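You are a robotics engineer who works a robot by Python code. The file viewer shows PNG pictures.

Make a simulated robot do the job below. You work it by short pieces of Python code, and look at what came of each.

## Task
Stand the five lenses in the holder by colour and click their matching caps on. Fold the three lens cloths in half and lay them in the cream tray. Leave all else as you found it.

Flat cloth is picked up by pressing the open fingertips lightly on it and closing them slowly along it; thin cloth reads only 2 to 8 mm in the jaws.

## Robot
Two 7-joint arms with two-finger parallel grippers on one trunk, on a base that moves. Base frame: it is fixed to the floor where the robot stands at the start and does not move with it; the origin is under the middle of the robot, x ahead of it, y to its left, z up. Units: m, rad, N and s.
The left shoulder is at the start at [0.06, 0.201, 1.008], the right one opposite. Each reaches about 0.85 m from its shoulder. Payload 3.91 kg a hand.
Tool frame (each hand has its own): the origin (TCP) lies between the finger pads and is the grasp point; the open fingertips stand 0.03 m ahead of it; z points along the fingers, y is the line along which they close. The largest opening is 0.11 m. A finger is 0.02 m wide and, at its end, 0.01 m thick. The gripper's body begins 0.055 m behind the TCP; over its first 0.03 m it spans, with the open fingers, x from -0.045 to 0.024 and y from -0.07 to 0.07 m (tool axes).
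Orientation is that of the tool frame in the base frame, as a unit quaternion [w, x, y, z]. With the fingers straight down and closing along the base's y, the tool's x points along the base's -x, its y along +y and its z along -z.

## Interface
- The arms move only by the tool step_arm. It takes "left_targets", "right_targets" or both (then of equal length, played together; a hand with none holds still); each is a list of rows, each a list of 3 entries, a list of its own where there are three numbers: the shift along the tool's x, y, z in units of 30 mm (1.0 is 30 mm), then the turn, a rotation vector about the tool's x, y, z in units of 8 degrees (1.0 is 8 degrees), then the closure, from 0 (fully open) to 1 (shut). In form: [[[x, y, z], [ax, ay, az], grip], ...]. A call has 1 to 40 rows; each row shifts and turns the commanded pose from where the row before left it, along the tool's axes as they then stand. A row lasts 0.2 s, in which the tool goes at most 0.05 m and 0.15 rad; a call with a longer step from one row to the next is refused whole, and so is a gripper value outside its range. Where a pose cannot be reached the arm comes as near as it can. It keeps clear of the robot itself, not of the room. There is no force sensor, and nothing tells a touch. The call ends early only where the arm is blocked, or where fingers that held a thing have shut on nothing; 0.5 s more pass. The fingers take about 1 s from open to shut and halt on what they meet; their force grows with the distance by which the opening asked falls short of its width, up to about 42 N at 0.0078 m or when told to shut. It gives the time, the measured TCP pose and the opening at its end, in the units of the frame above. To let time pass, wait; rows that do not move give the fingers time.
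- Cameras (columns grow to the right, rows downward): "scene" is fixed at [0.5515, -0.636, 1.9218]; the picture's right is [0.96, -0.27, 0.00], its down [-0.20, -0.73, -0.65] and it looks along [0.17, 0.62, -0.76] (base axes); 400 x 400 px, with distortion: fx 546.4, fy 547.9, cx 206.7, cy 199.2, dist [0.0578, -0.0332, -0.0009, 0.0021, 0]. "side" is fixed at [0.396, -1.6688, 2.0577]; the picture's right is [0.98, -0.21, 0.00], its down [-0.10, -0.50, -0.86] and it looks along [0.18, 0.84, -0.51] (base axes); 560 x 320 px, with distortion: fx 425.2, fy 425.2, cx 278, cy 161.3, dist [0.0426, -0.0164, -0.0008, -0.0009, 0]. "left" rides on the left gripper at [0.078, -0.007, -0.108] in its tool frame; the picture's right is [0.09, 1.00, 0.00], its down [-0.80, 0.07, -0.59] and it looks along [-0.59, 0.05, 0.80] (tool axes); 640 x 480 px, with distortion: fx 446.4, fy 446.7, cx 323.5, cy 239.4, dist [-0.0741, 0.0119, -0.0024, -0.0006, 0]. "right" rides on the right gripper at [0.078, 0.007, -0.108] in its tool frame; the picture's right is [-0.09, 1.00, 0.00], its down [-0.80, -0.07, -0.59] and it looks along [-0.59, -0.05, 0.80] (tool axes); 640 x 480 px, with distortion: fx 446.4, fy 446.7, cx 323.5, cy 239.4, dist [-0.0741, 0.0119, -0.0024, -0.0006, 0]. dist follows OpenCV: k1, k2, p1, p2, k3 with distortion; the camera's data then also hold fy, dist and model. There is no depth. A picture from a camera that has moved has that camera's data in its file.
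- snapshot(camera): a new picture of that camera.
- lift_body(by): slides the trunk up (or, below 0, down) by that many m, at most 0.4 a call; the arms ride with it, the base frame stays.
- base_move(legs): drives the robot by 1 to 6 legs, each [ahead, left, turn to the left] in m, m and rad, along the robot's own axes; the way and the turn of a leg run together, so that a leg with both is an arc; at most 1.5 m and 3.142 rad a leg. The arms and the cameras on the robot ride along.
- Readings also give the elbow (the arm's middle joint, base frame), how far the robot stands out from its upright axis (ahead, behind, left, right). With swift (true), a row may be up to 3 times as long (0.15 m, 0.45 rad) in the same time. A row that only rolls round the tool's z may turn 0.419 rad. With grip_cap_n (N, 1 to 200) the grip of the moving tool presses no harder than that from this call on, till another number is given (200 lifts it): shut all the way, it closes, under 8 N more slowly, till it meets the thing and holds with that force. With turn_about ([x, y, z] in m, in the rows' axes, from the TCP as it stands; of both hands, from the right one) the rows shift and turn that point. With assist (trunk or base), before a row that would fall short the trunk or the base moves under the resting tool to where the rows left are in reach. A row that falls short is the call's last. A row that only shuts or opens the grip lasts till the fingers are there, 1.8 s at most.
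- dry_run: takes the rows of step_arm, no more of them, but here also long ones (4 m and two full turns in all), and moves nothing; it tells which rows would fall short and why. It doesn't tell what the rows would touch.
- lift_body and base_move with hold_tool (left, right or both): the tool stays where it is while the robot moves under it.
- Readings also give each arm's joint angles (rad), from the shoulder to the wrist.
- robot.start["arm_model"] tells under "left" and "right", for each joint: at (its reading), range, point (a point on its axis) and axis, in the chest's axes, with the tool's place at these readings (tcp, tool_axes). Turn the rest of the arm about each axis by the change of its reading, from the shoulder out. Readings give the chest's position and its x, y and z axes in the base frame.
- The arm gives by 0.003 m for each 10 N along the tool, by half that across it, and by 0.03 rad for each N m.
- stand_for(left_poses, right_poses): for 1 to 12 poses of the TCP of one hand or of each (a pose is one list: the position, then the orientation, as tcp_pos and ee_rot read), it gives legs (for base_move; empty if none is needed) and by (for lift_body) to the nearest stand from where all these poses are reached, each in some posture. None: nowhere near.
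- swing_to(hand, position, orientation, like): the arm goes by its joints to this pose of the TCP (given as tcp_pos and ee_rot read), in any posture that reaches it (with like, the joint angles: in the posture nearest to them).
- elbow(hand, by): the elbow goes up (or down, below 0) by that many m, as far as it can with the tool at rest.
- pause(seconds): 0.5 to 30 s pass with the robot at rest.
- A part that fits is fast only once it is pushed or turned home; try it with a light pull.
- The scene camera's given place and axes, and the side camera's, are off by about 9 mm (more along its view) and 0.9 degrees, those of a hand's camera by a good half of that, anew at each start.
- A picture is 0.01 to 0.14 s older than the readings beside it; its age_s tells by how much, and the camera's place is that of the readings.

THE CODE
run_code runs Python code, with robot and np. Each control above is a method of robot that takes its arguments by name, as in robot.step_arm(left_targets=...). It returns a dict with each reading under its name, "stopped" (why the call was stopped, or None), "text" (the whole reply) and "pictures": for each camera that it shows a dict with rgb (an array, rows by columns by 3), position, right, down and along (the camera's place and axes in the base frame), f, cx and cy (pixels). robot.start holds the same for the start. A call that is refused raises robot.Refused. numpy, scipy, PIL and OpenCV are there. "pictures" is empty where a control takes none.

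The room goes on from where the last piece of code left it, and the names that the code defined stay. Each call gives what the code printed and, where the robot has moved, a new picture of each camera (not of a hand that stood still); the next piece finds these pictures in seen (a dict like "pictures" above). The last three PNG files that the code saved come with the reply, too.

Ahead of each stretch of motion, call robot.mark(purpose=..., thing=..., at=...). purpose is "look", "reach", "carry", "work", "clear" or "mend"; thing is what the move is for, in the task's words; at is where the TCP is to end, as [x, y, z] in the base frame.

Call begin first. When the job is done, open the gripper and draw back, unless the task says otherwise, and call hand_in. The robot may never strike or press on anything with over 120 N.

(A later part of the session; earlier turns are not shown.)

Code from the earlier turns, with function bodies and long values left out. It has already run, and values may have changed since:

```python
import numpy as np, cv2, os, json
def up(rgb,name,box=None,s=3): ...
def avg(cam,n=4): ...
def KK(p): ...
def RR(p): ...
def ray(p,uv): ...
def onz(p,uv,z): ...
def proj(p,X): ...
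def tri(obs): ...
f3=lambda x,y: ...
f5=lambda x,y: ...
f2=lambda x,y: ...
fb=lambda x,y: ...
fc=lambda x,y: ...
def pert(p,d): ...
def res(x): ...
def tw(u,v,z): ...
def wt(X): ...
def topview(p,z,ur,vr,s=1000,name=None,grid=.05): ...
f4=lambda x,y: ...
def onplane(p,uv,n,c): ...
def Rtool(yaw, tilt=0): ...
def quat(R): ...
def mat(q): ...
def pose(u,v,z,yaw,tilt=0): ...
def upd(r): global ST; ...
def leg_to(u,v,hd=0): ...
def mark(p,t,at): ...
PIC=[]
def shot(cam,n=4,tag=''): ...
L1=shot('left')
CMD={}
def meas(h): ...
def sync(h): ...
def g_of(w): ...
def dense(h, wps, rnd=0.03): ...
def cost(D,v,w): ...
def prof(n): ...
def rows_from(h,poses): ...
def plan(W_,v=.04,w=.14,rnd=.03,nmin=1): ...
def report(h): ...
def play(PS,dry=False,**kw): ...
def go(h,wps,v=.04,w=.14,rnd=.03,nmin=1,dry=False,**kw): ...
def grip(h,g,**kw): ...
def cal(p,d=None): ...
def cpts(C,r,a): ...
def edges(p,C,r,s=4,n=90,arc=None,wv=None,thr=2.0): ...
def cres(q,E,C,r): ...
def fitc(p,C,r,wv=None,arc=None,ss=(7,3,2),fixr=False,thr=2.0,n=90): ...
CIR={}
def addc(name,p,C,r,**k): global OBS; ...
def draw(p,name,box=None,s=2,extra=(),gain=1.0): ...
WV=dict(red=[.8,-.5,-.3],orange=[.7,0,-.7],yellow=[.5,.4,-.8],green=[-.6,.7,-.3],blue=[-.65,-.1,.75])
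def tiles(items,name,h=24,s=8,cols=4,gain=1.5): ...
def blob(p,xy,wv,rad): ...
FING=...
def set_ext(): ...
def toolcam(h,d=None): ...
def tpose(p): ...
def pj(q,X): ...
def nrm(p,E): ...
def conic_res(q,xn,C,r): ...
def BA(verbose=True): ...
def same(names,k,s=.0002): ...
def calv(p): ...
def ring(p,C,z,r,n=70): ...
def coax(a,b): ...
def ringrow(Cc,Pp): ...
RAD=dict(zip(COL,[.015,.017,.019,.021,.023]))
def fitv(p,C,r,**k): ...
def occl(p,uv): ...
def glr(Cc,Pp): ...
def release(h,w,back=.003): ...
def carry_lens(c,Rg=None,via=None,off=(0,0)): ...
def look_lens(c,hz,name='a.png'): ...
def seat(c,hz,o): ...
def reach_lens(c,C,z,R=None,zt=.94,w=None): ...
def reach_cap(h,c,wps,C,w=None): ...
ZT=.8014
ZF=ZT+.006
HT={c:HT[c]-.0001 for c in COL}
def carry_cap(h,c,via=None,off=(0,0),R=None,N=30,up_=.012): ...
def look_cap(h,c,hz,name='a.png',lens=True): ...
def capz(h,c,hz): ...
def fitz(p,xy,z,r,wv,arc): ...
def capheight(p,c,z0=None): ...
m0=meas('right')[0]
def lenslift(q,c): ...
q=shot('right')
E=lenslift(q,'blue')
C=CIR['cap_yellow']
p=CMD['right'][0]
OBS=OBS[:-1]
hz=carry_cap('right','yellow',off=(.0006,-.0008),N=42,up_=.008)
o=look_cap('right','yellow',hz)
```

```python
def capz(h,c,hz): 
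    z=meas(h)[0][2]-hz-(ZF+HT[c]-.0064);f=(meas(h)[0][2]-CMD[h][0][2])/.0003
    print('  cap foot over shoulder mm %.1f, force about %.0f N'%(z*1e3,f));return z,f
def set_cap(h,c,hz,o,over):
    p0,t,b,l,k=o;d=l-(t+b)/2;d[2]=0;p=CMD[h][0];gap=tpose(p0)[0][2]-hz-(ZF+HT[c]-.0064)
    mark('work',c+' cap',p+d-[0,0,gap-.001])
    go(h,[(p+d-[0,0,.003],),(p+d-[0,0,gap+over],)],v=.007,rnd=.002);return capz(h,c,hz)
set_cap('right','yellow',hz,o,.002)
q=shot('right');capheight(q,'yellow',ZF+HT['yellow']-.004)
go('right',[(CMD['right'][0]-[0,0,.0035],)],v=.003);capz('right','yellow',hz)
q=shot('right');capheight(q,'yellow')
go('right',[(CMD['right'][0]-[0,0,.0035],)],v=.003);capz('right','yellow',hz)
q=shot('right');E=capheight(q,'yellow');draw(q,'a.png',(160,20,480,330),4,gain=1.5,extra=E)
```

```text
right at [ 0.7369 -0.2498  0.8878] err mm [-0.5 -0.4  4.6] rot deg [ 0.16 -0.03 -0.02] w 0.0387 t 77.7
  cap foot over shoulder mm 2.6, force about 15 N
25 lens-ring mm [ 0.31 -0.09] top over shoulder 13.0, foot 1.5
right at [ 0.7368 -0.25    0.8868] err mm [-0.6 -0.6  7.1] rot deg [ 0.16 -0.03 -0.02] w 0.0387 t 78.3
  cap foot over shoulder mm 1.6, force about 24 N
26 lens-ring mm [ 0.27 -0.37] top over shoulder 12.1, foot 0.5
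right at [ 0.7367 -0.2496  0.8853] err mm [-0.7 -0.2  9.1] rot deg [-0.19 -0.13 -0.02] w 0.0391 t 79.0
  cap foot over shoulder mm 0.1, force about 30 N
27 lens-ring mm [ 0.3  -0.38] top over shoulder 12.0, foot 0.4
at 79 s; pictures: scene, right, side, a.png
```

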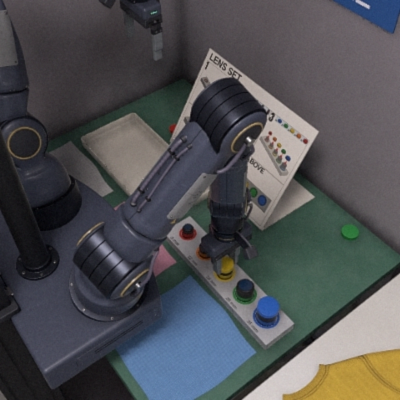

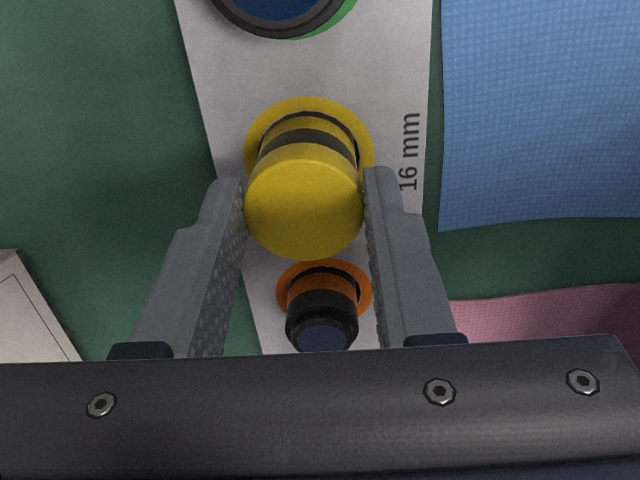

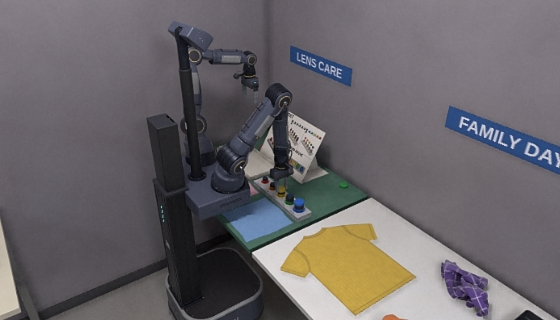

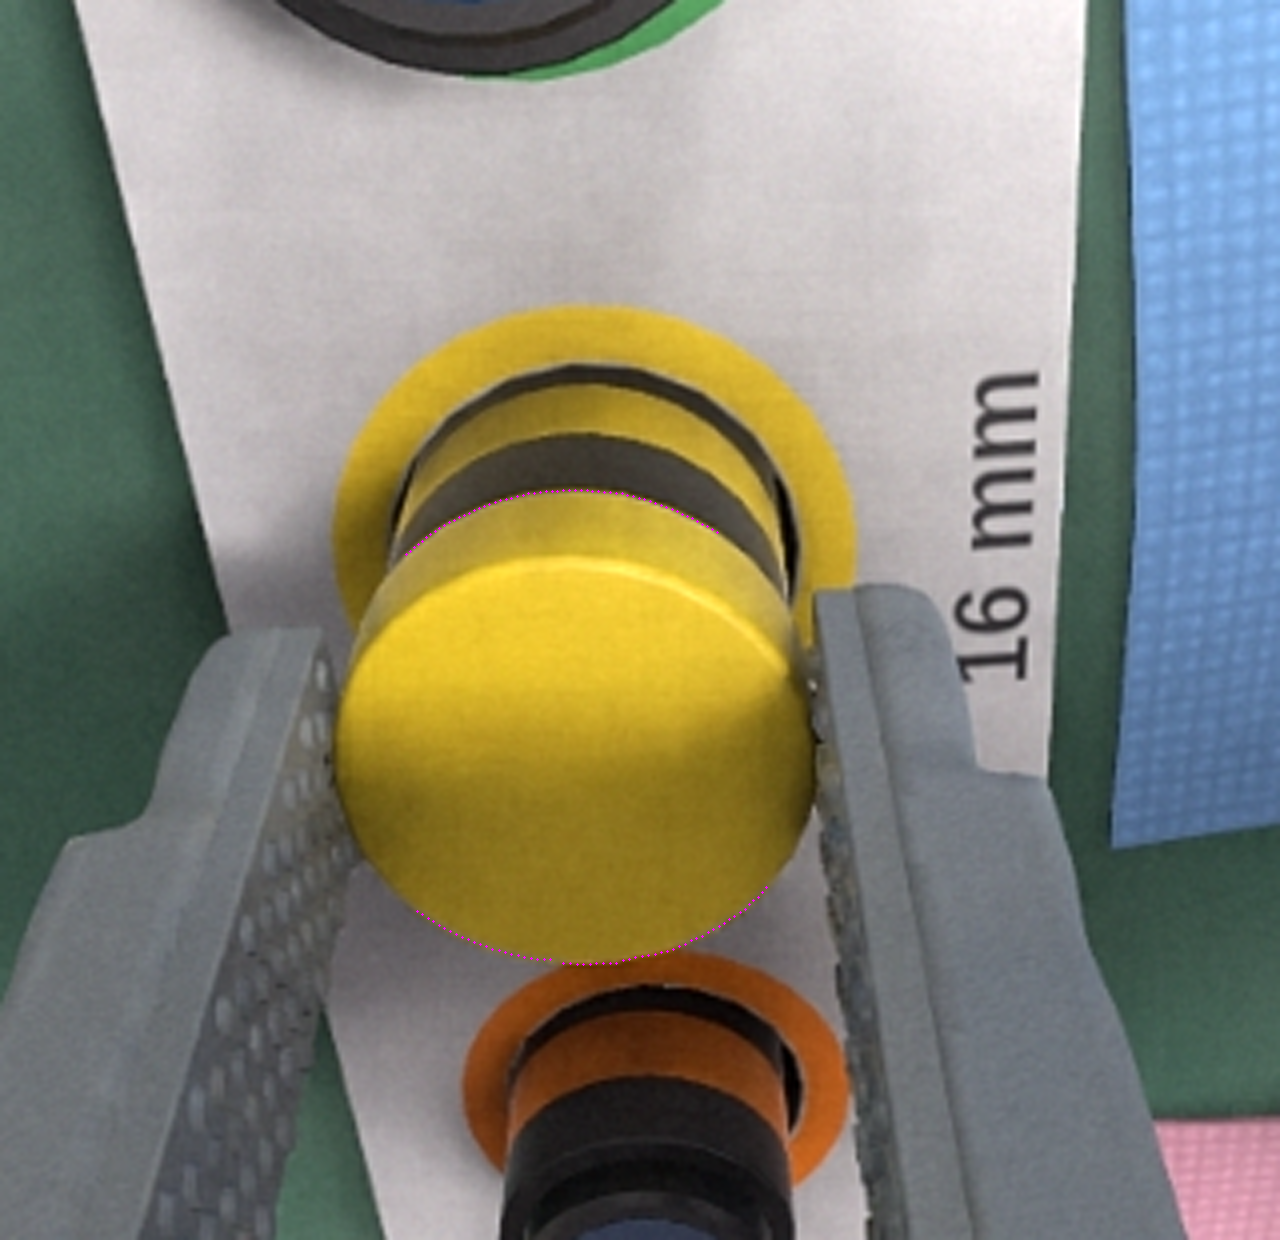

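```python
def pull(h,c):
    p=CMD[h][0];m0=meas(h)[0];mark('work',c+' cap',m0+[0,0,.004])
    go(h,[([p[0],p[1],m0[2]+.004],)],v=.008);q=shot(h);E=lenslift(q,c);draw(q,'a.png',(160,20,480,330),4,gain=1.5,extra=[E]);return m0
m0=pull('right','yellow')
```

```text
right at [ 0.7371 -0.2493  0.8892] err mm [-0.3  0.2 -0.1] rot deg [ 0.1   0.06 -0.02] w 0.0387 t 79.9
lens lifted by mm 4.1
at 80 s; pictures: scene, right, side, a.png
```

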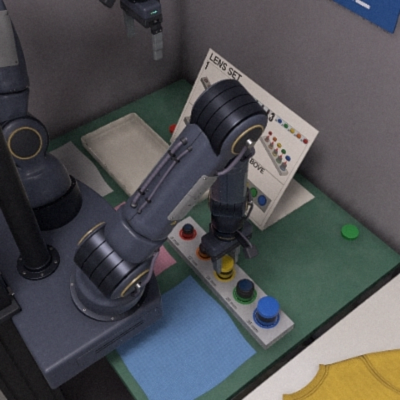

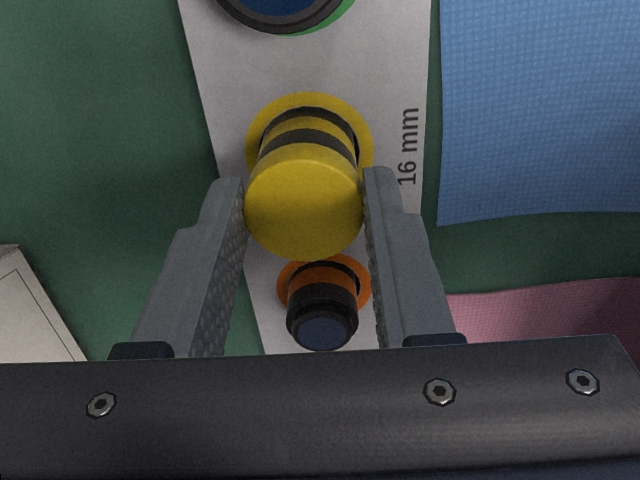

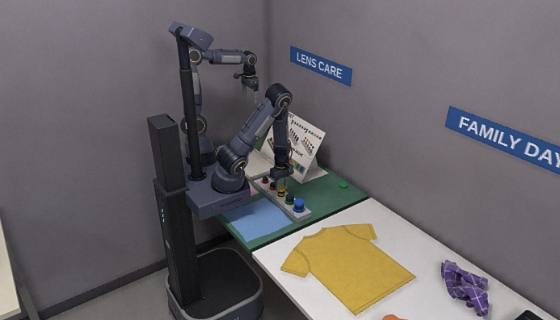

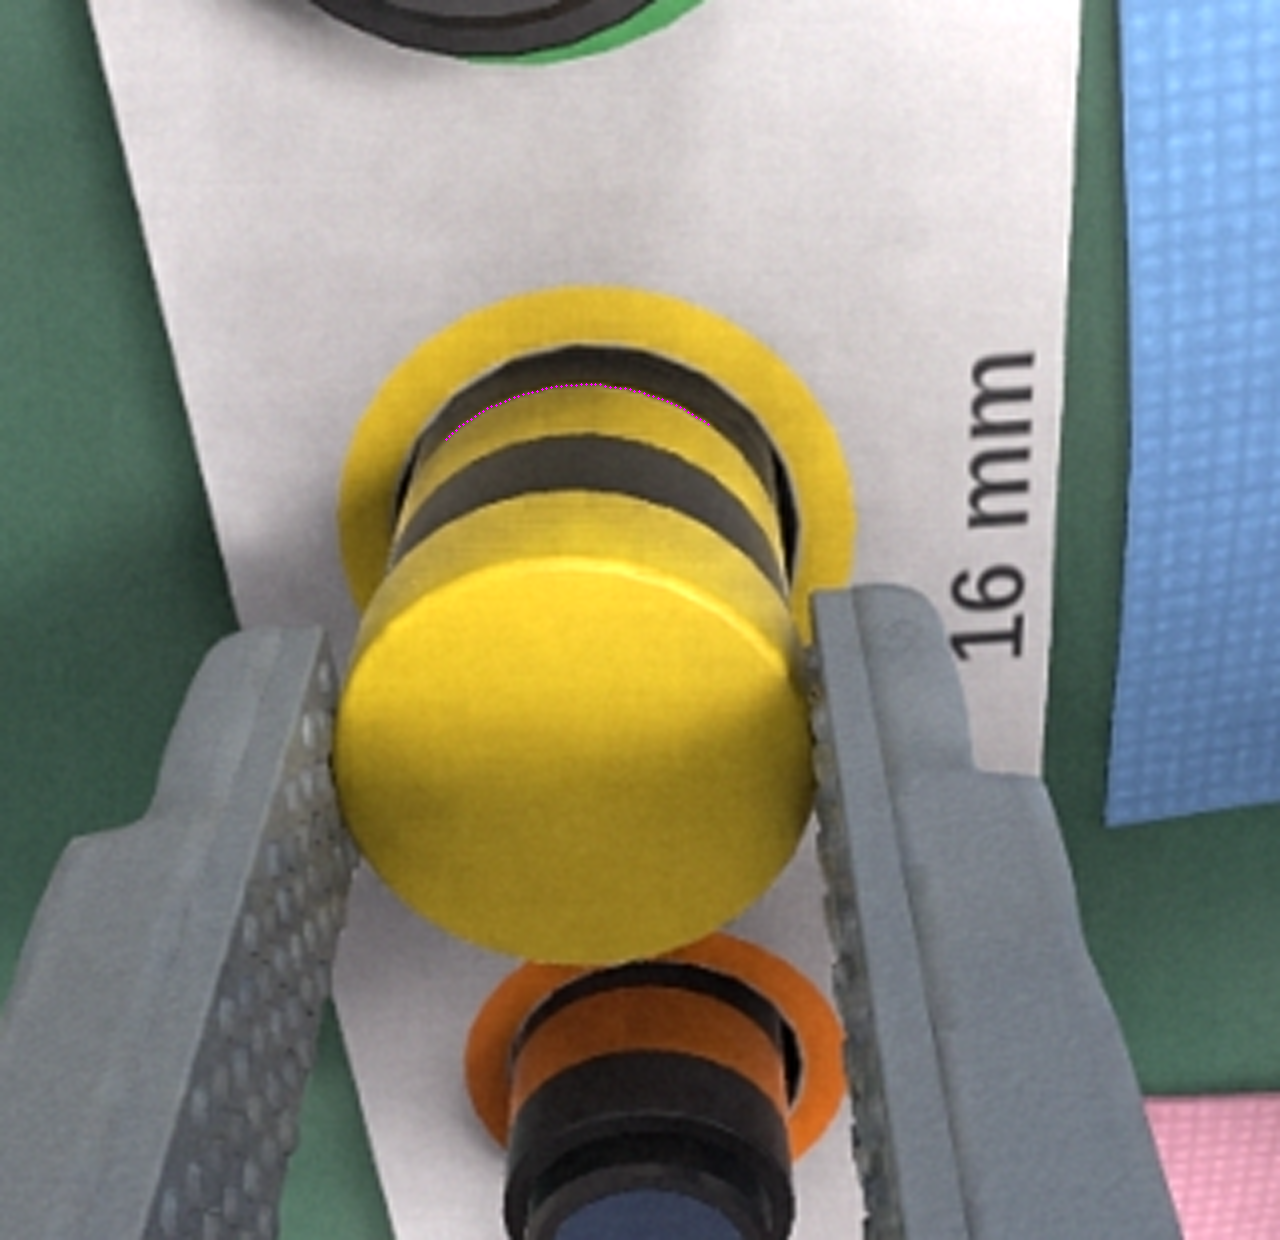

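```python
def setback(h,c,w):
    p=CMD[h][0];go(h,[(p-[0,0,.0048],)],v=.008);mark('clear',c+' cap',p+[0,0,.04]);release(h,w,.001)
def cap_pose(C,R,tilt):
    # the fingertips' middle comes to the cap's axis, their lower corner 1.3 mm over the table
    s=abs(np.sin(np.radians(tilt)));tip=np.array([C[0],C[1],ZT+.0013+.01*s]);tip=tip+R[:,2]*np.array([1,1,0])*.003
    return tip-R[:,2]*.03
setback('right','yellow',.058)
C=CIR['cap_green'];RG=Rtool(0,7);T=cap_pose(C,RG,7);print(wt(T));p=CMD['right'][0]
wp=[([p[0],p[1],.93],),(tw(1.04,-.3416,.91),RG,g_of(.062)),(T-RG[:,2]*.04,),(T,)]
go('right',wp,dry=True)
R14=reach_cap('right','green',wp,C);OBS=OBS[:-1]
```

```text
right at [ 0.7367 -0.2495  0.8852] err mm [-0.7 -0.1  0.7] rot deg [ 0.   -0.    0.14] w 0.0387 t 80.4
right at [ 0.7372 -0.2494  0.8855] err mm [-0.2  0.   0. ] rot deg [-0.06  0.1   0.14] w 0.0577 t 81.5
[ 1.0727 -0.3416  0.8337]
every row is in reach
right at [ 1.0719 -0.3424  0.8347] err mm [-0.8 -0.8  1. ] rot deg [ 0.1  -0.04  0.08] w 0.0608 t 85.8
cap_green 29 [ 1.0772 -0.341   0.811 ] r 0.0219 n 86 sd 0.27
tcp [ 1.0722 -0.3426  0.8347]
at 86 s; pictures: scene, right, side, a.png
```

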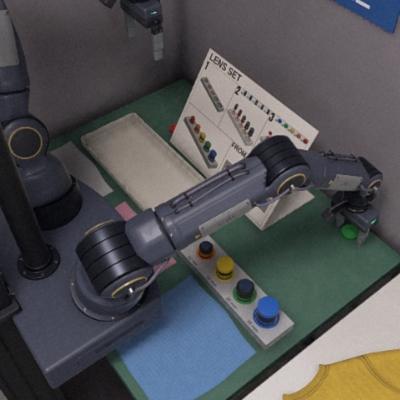

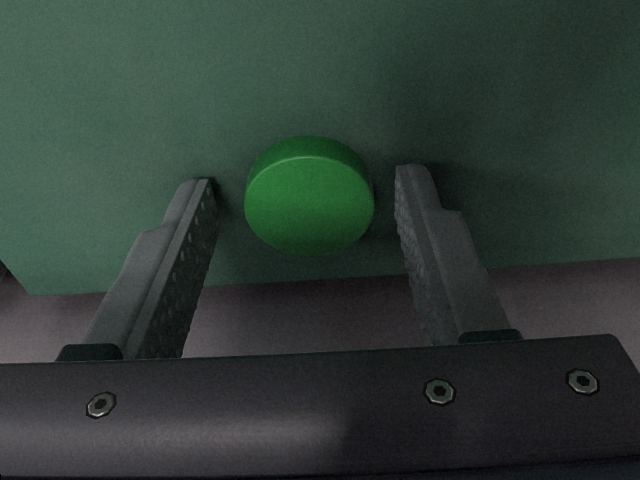

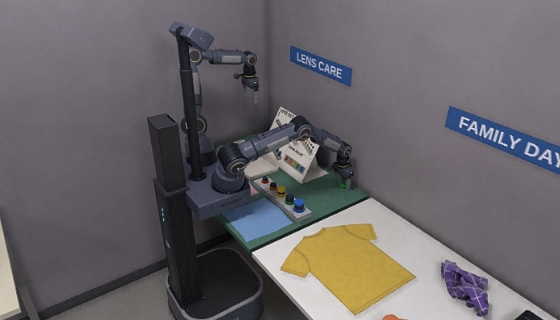

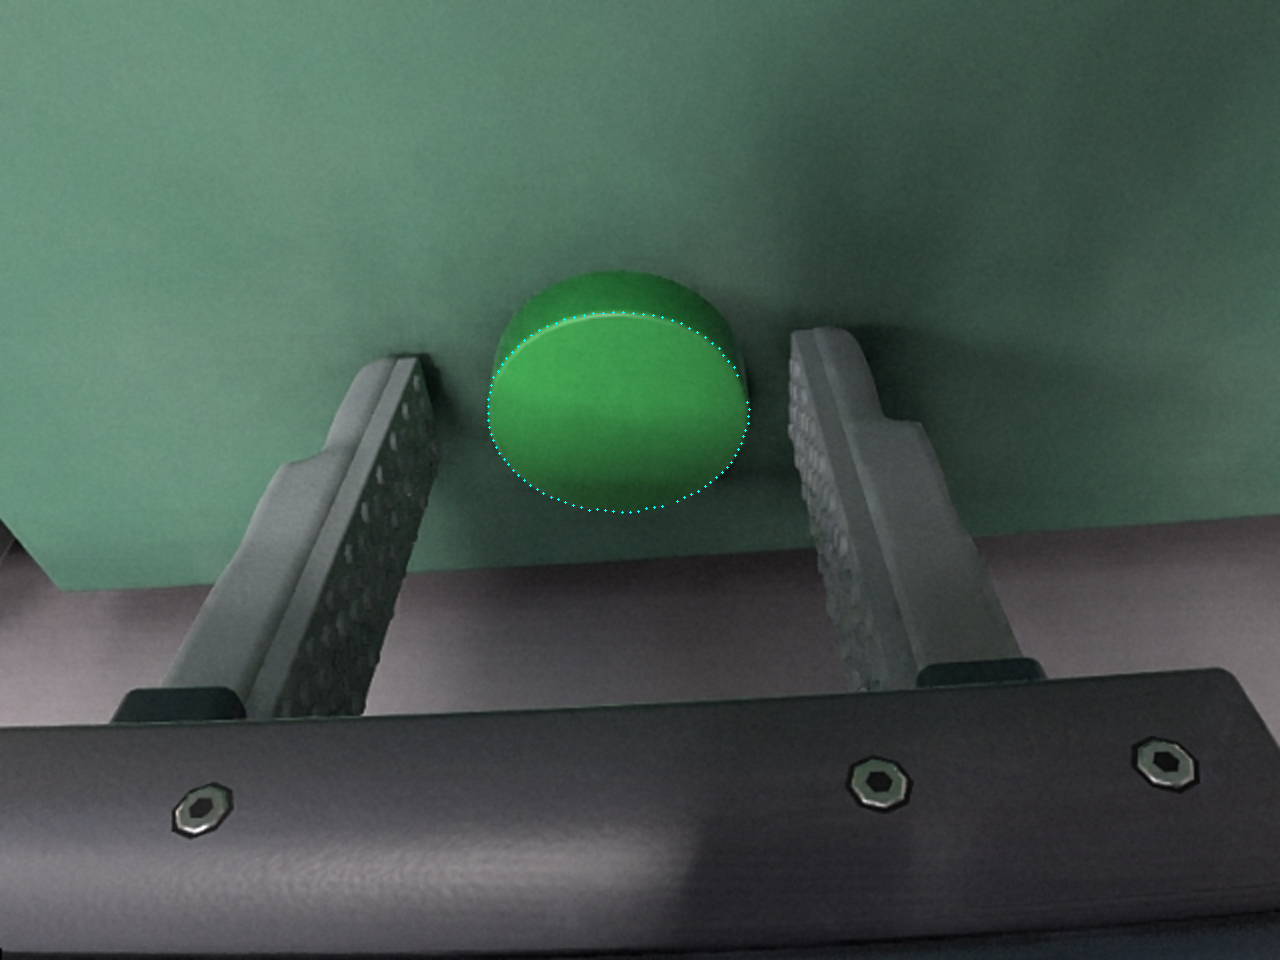

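```python
p=CMD['right'][0]
hz=carry_cap('right','green',via=[(tw(1.05,-.342,.895),),(tw(.79,-.327,.925),Rtool(90,7)),(tw(.7368,-.3272,.922),)],off=(.0006,-.0042),N=42,up_=.008)
o=look_cap('right','green',hz)
```

```text
right at [ 1.0721 -0.3422  0.8351] err mm [-0.6 -0.7  1.4] rot deg [-0.17 -0.22  0.07] w 0.0428 t 87.0
right at [ 0.7356 -0.3271  0.9063] err mm [-1.5 -0.1  0.6] rot deg [-0.    0.25  0.03] w 0.0428 t 90.7
tcp [ 0.7355 -0.327   0.9063] cap foot z 0.8726 over shoulder 0.0163
cap top [ 0.7353 -0.3229  0.8832] r 0.0218 sd 0.25 n 86
cap foot [ 0.7353 -0.3235  0.8729] r 0.0220 sd 0.36 n 59
lens band [ 0.7359 -0.3227  0.8294] r 0.0212 sd 0.40 n 85
ring [ 0.7362 -0.3226  0.8265] r 0.0280 sd 0.10 n 90
at 91 s; pictures: scene, right, side, a.png
```

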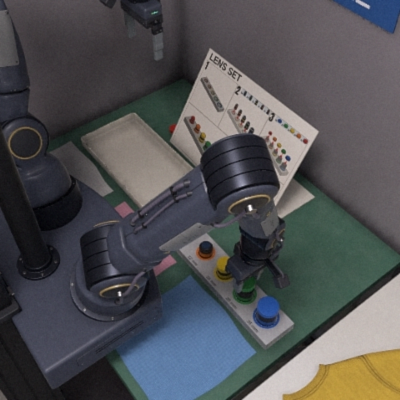

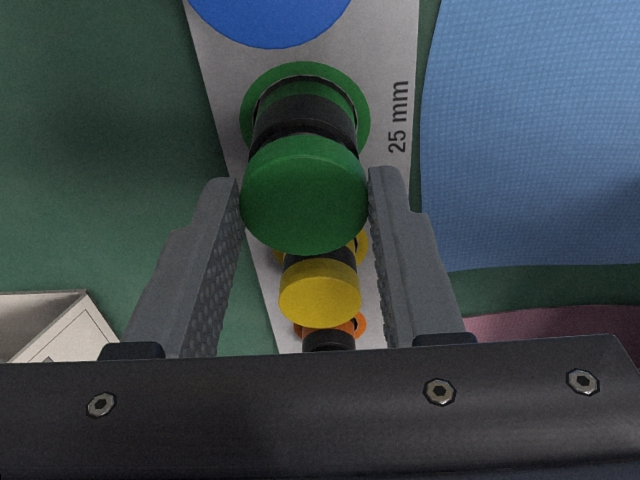

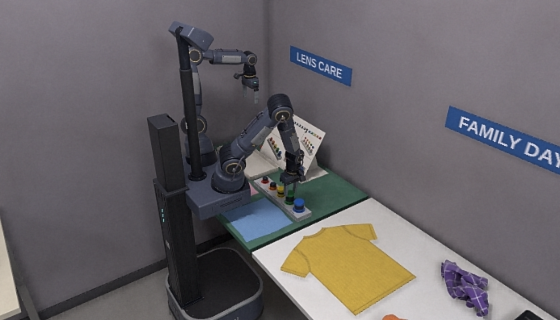

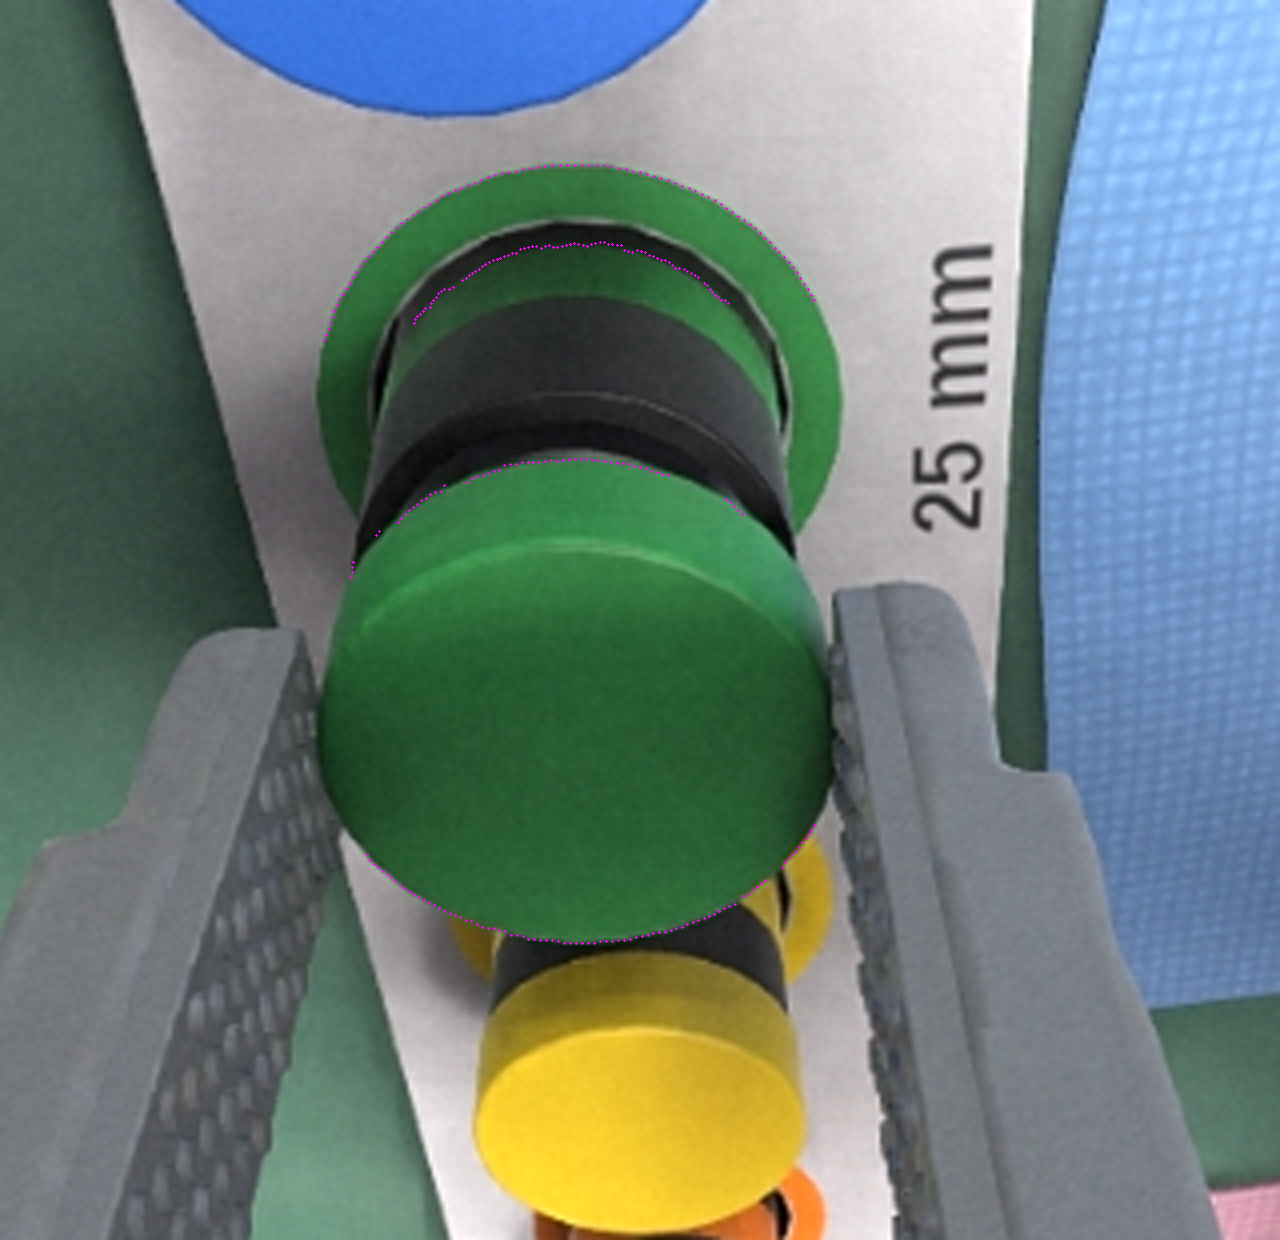

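```python
def set_cap(h,c,hz,o,over):
    p0,t,b,l,k=o;d=l-(t+b)/2;d[2]=0;p,R=CMD[h];gap=tpose(p0)[0][2]-hz-(ZF+HT[c]-.0064)
    lat=R[:,2]*np.array([1,1,0])*abs(R[2,2])/2*(over+.001)
    mark('work',c+' cap',p+d-[0,0,gap-.001])
    go(h,[(p+d-[0,0,.003],),(p+d-[0,0,gap-.003],),(p+d+lat-[0,0,gap+over],)],v=.006,rnd=.002);return capz(h,c,hz)
set_cap('right','green',hz,o,.0088)
q=shot('right');E=capheight(q,'green');draw(q,'a.png',(160,20,480,330),4,gain=1.5,extra=E)
```

```text
right at [ 0.7364 -0.3267  0.8915] err mm [-1.2 -0.8  9.6] rot deg [-0.13  0.04 -0.14] w 0.0428 t 92.1
  cap foot over shoulder mm 0.2, force about 32 N
31 lens-ring mm [-0.18  0.14] top over shoulder 11.9, foot 0.5
at 92 s; pictures: scene, right, side, a.png
```

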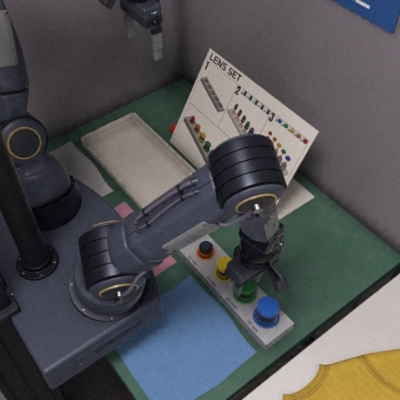

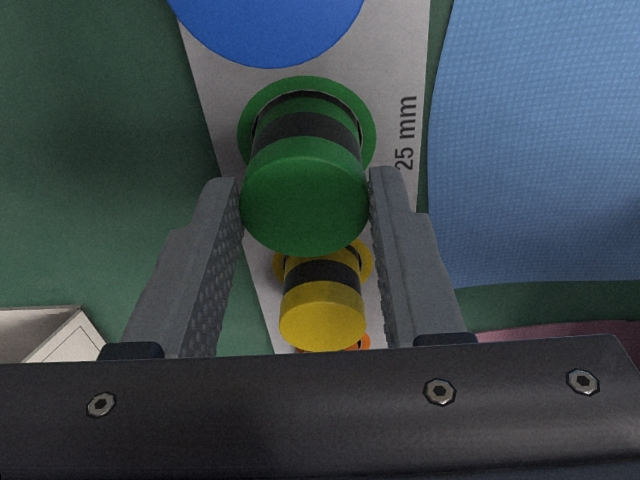

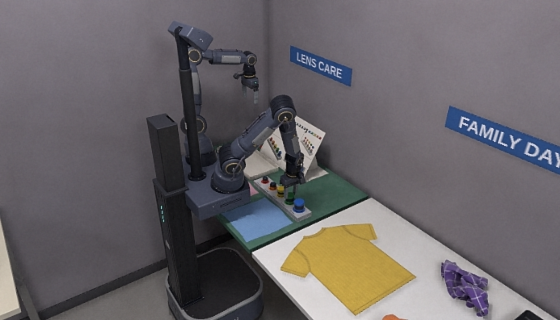

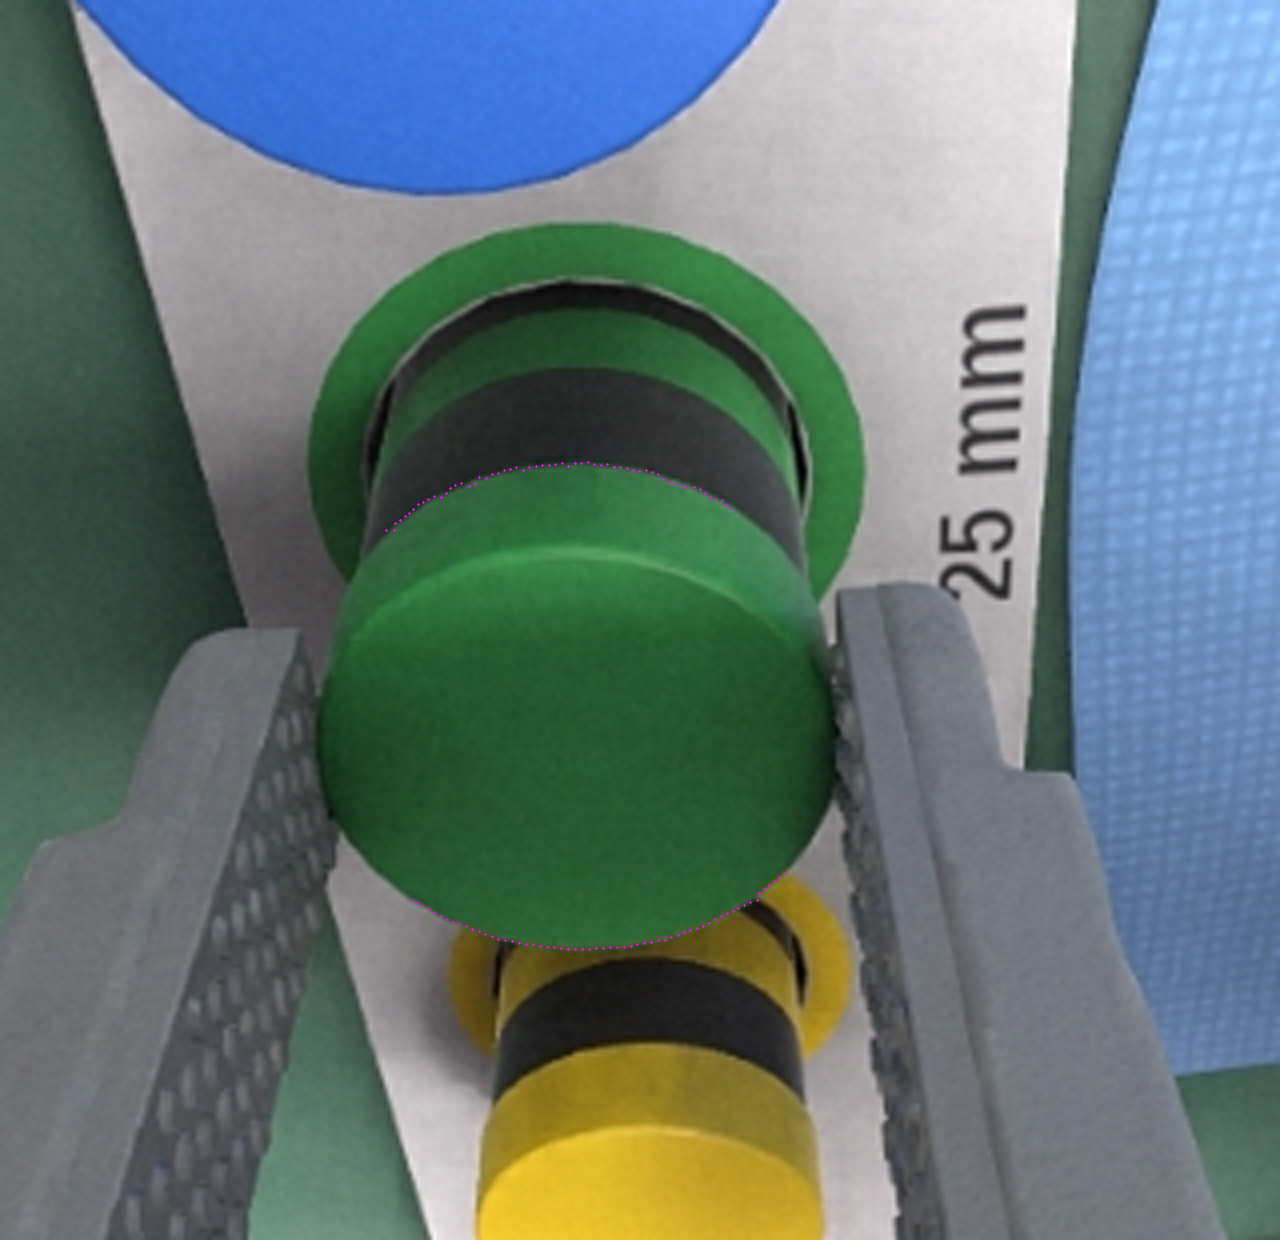

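```python
m0=pull('right','green')
tiles([(L1,(150,170)),(L1,(485,195))],'b.png',h=40,s=8,cols=2)
print('table left edge',wt(onz(L1,(553,0),.8014)),wt(onz(L1,(476,240),.8014)))
```

```text
right at [ 0.737  -0.326   0.8956] err mm [-0.6 -0.1  0.1] rot deg [-0.1   0.18  0.03] w 0.0425 t 92.9
lens lifted by mm 5.4
0 origin 110 130
1 origin 445 155
table left edge [0.8207 0.4522 0.8014] [1.1218 0.4551 0.8014]
at 93 s; pictures: scene, right, side, a.png, b.png
```

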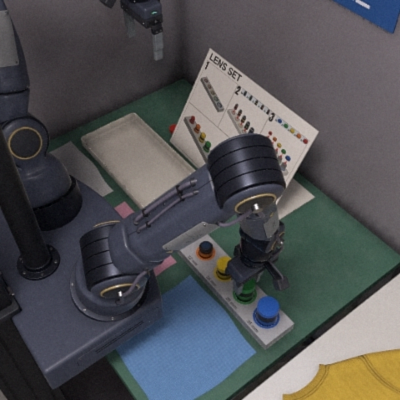

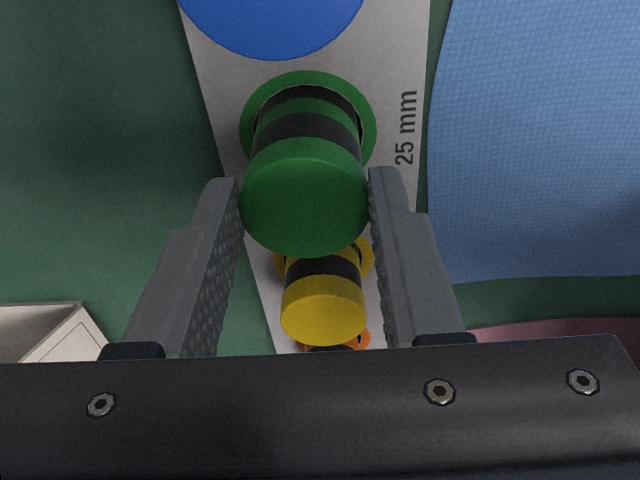

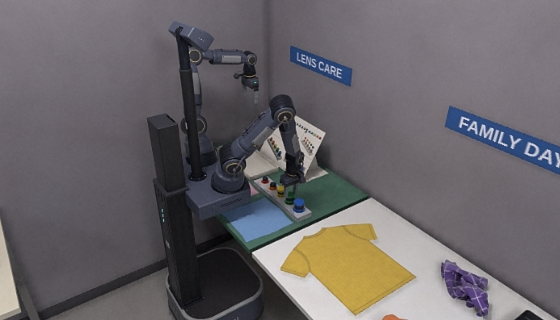

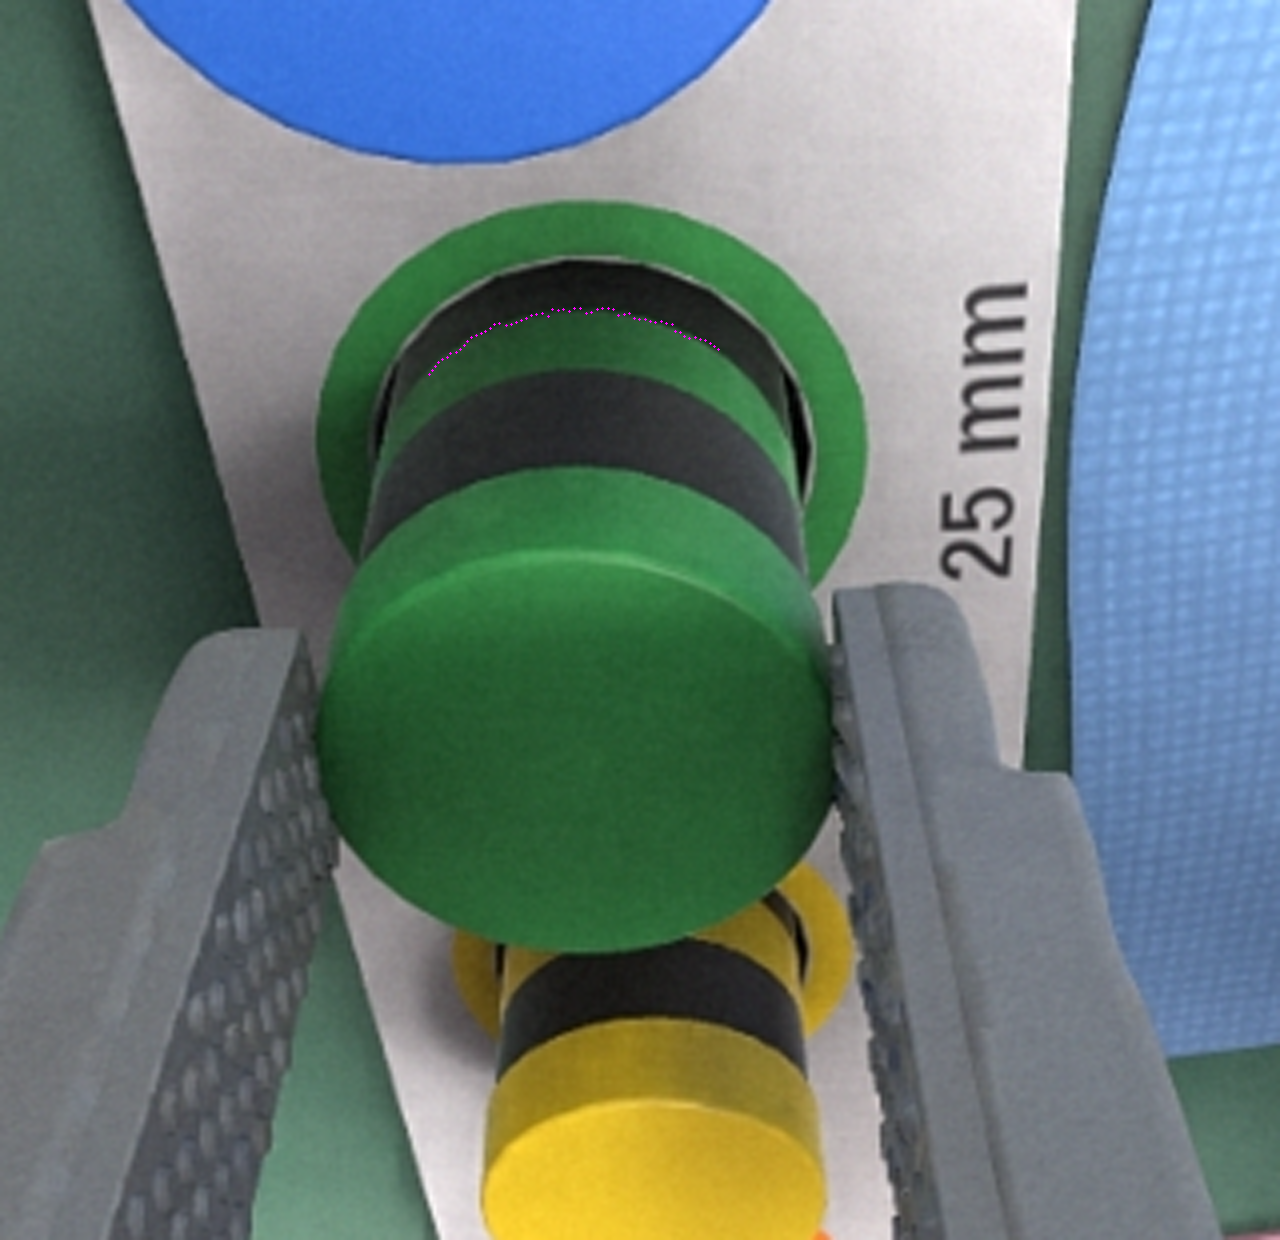

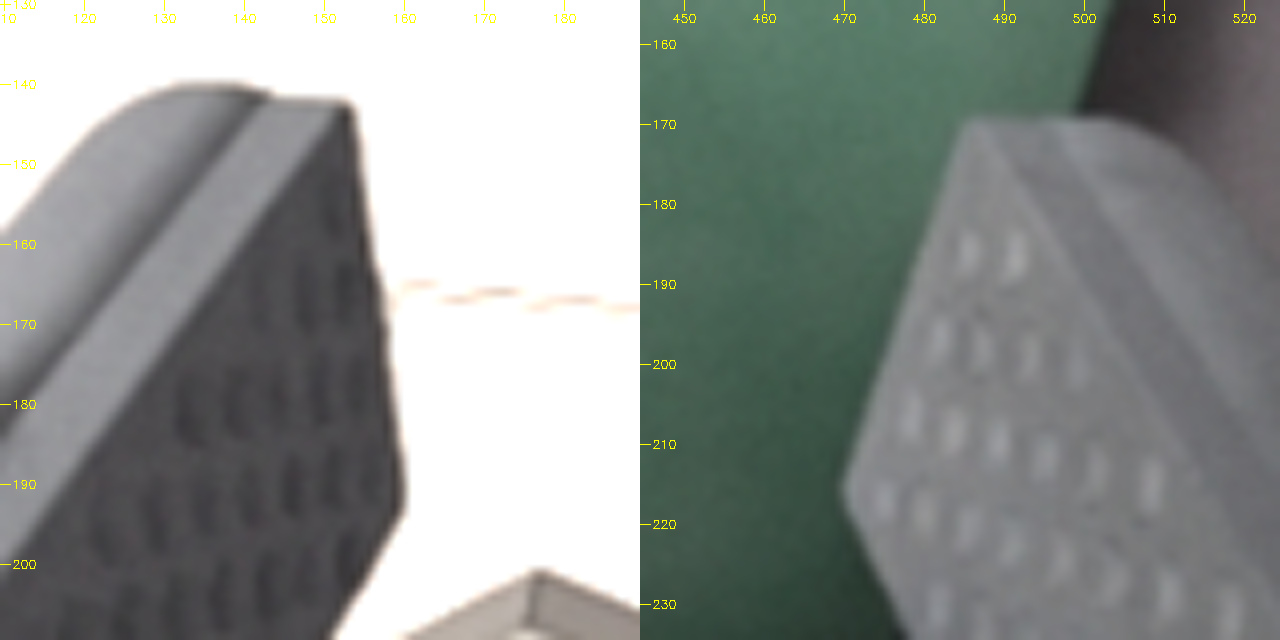

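```python
FING['left']=[(.11,-1,1,(154,141.7)),(.11,-1,-1,(160.6,192.3)),(.11,1,1,(485.3,169)),(.11,1,-1,(469.6,216.3))]
setback('right','green',.062)
sync('left')
RL=Rtool(-90,17);T=cap_pose(tw(.946,.258,0),RL,17);print(wt(T))
p=CMD['right'][0]
PS=plan({'right':[([p[0],p[1],.95],),(tw(.76,-.43,1.0),Rtool(90))],'left':[(T-RL[:,2]*.085,RL,g_of(.054))]})
play(PS,dry=True)
mark('reach','red cap',T)
r=play(PS);print('elbow',wt(r['left_elbow']))
L2=shot('left');draw(L2,'a.png',None,2,gain=1.3)
```

```text
right at [ 0.7366 -0.3259  0.8914] err mm [-1.  -0.   0.7] rot deg [-0.    0.25  0.03] w 0.0425 t 94.0
right at [ 0.7371 -0.3264  0.8913] err mm [-0.5 -0.6 -0.4] rot deg [-0.    0.25  0.03] w 0.0617 t 95.2
[0.946  0.2659 0.8343]
every row is in reach
right at [ 0.7589 -0.4302  0.9997] err mm [-1.1 -0.2 -0.3] rot deg [-0.16  0.03 -0.02] w 0.0617 t 99.0
left at [0.9454 0.2909 0.9166] err mm [-0.6  0.2  1. ] rot deg [-0.04 -0.15  0.01] w 0.0555 t 99.0
elbow [0.6867 0.3512 1.292 ]
at 99 s; pictures: scene, right, left, side, a.png
```

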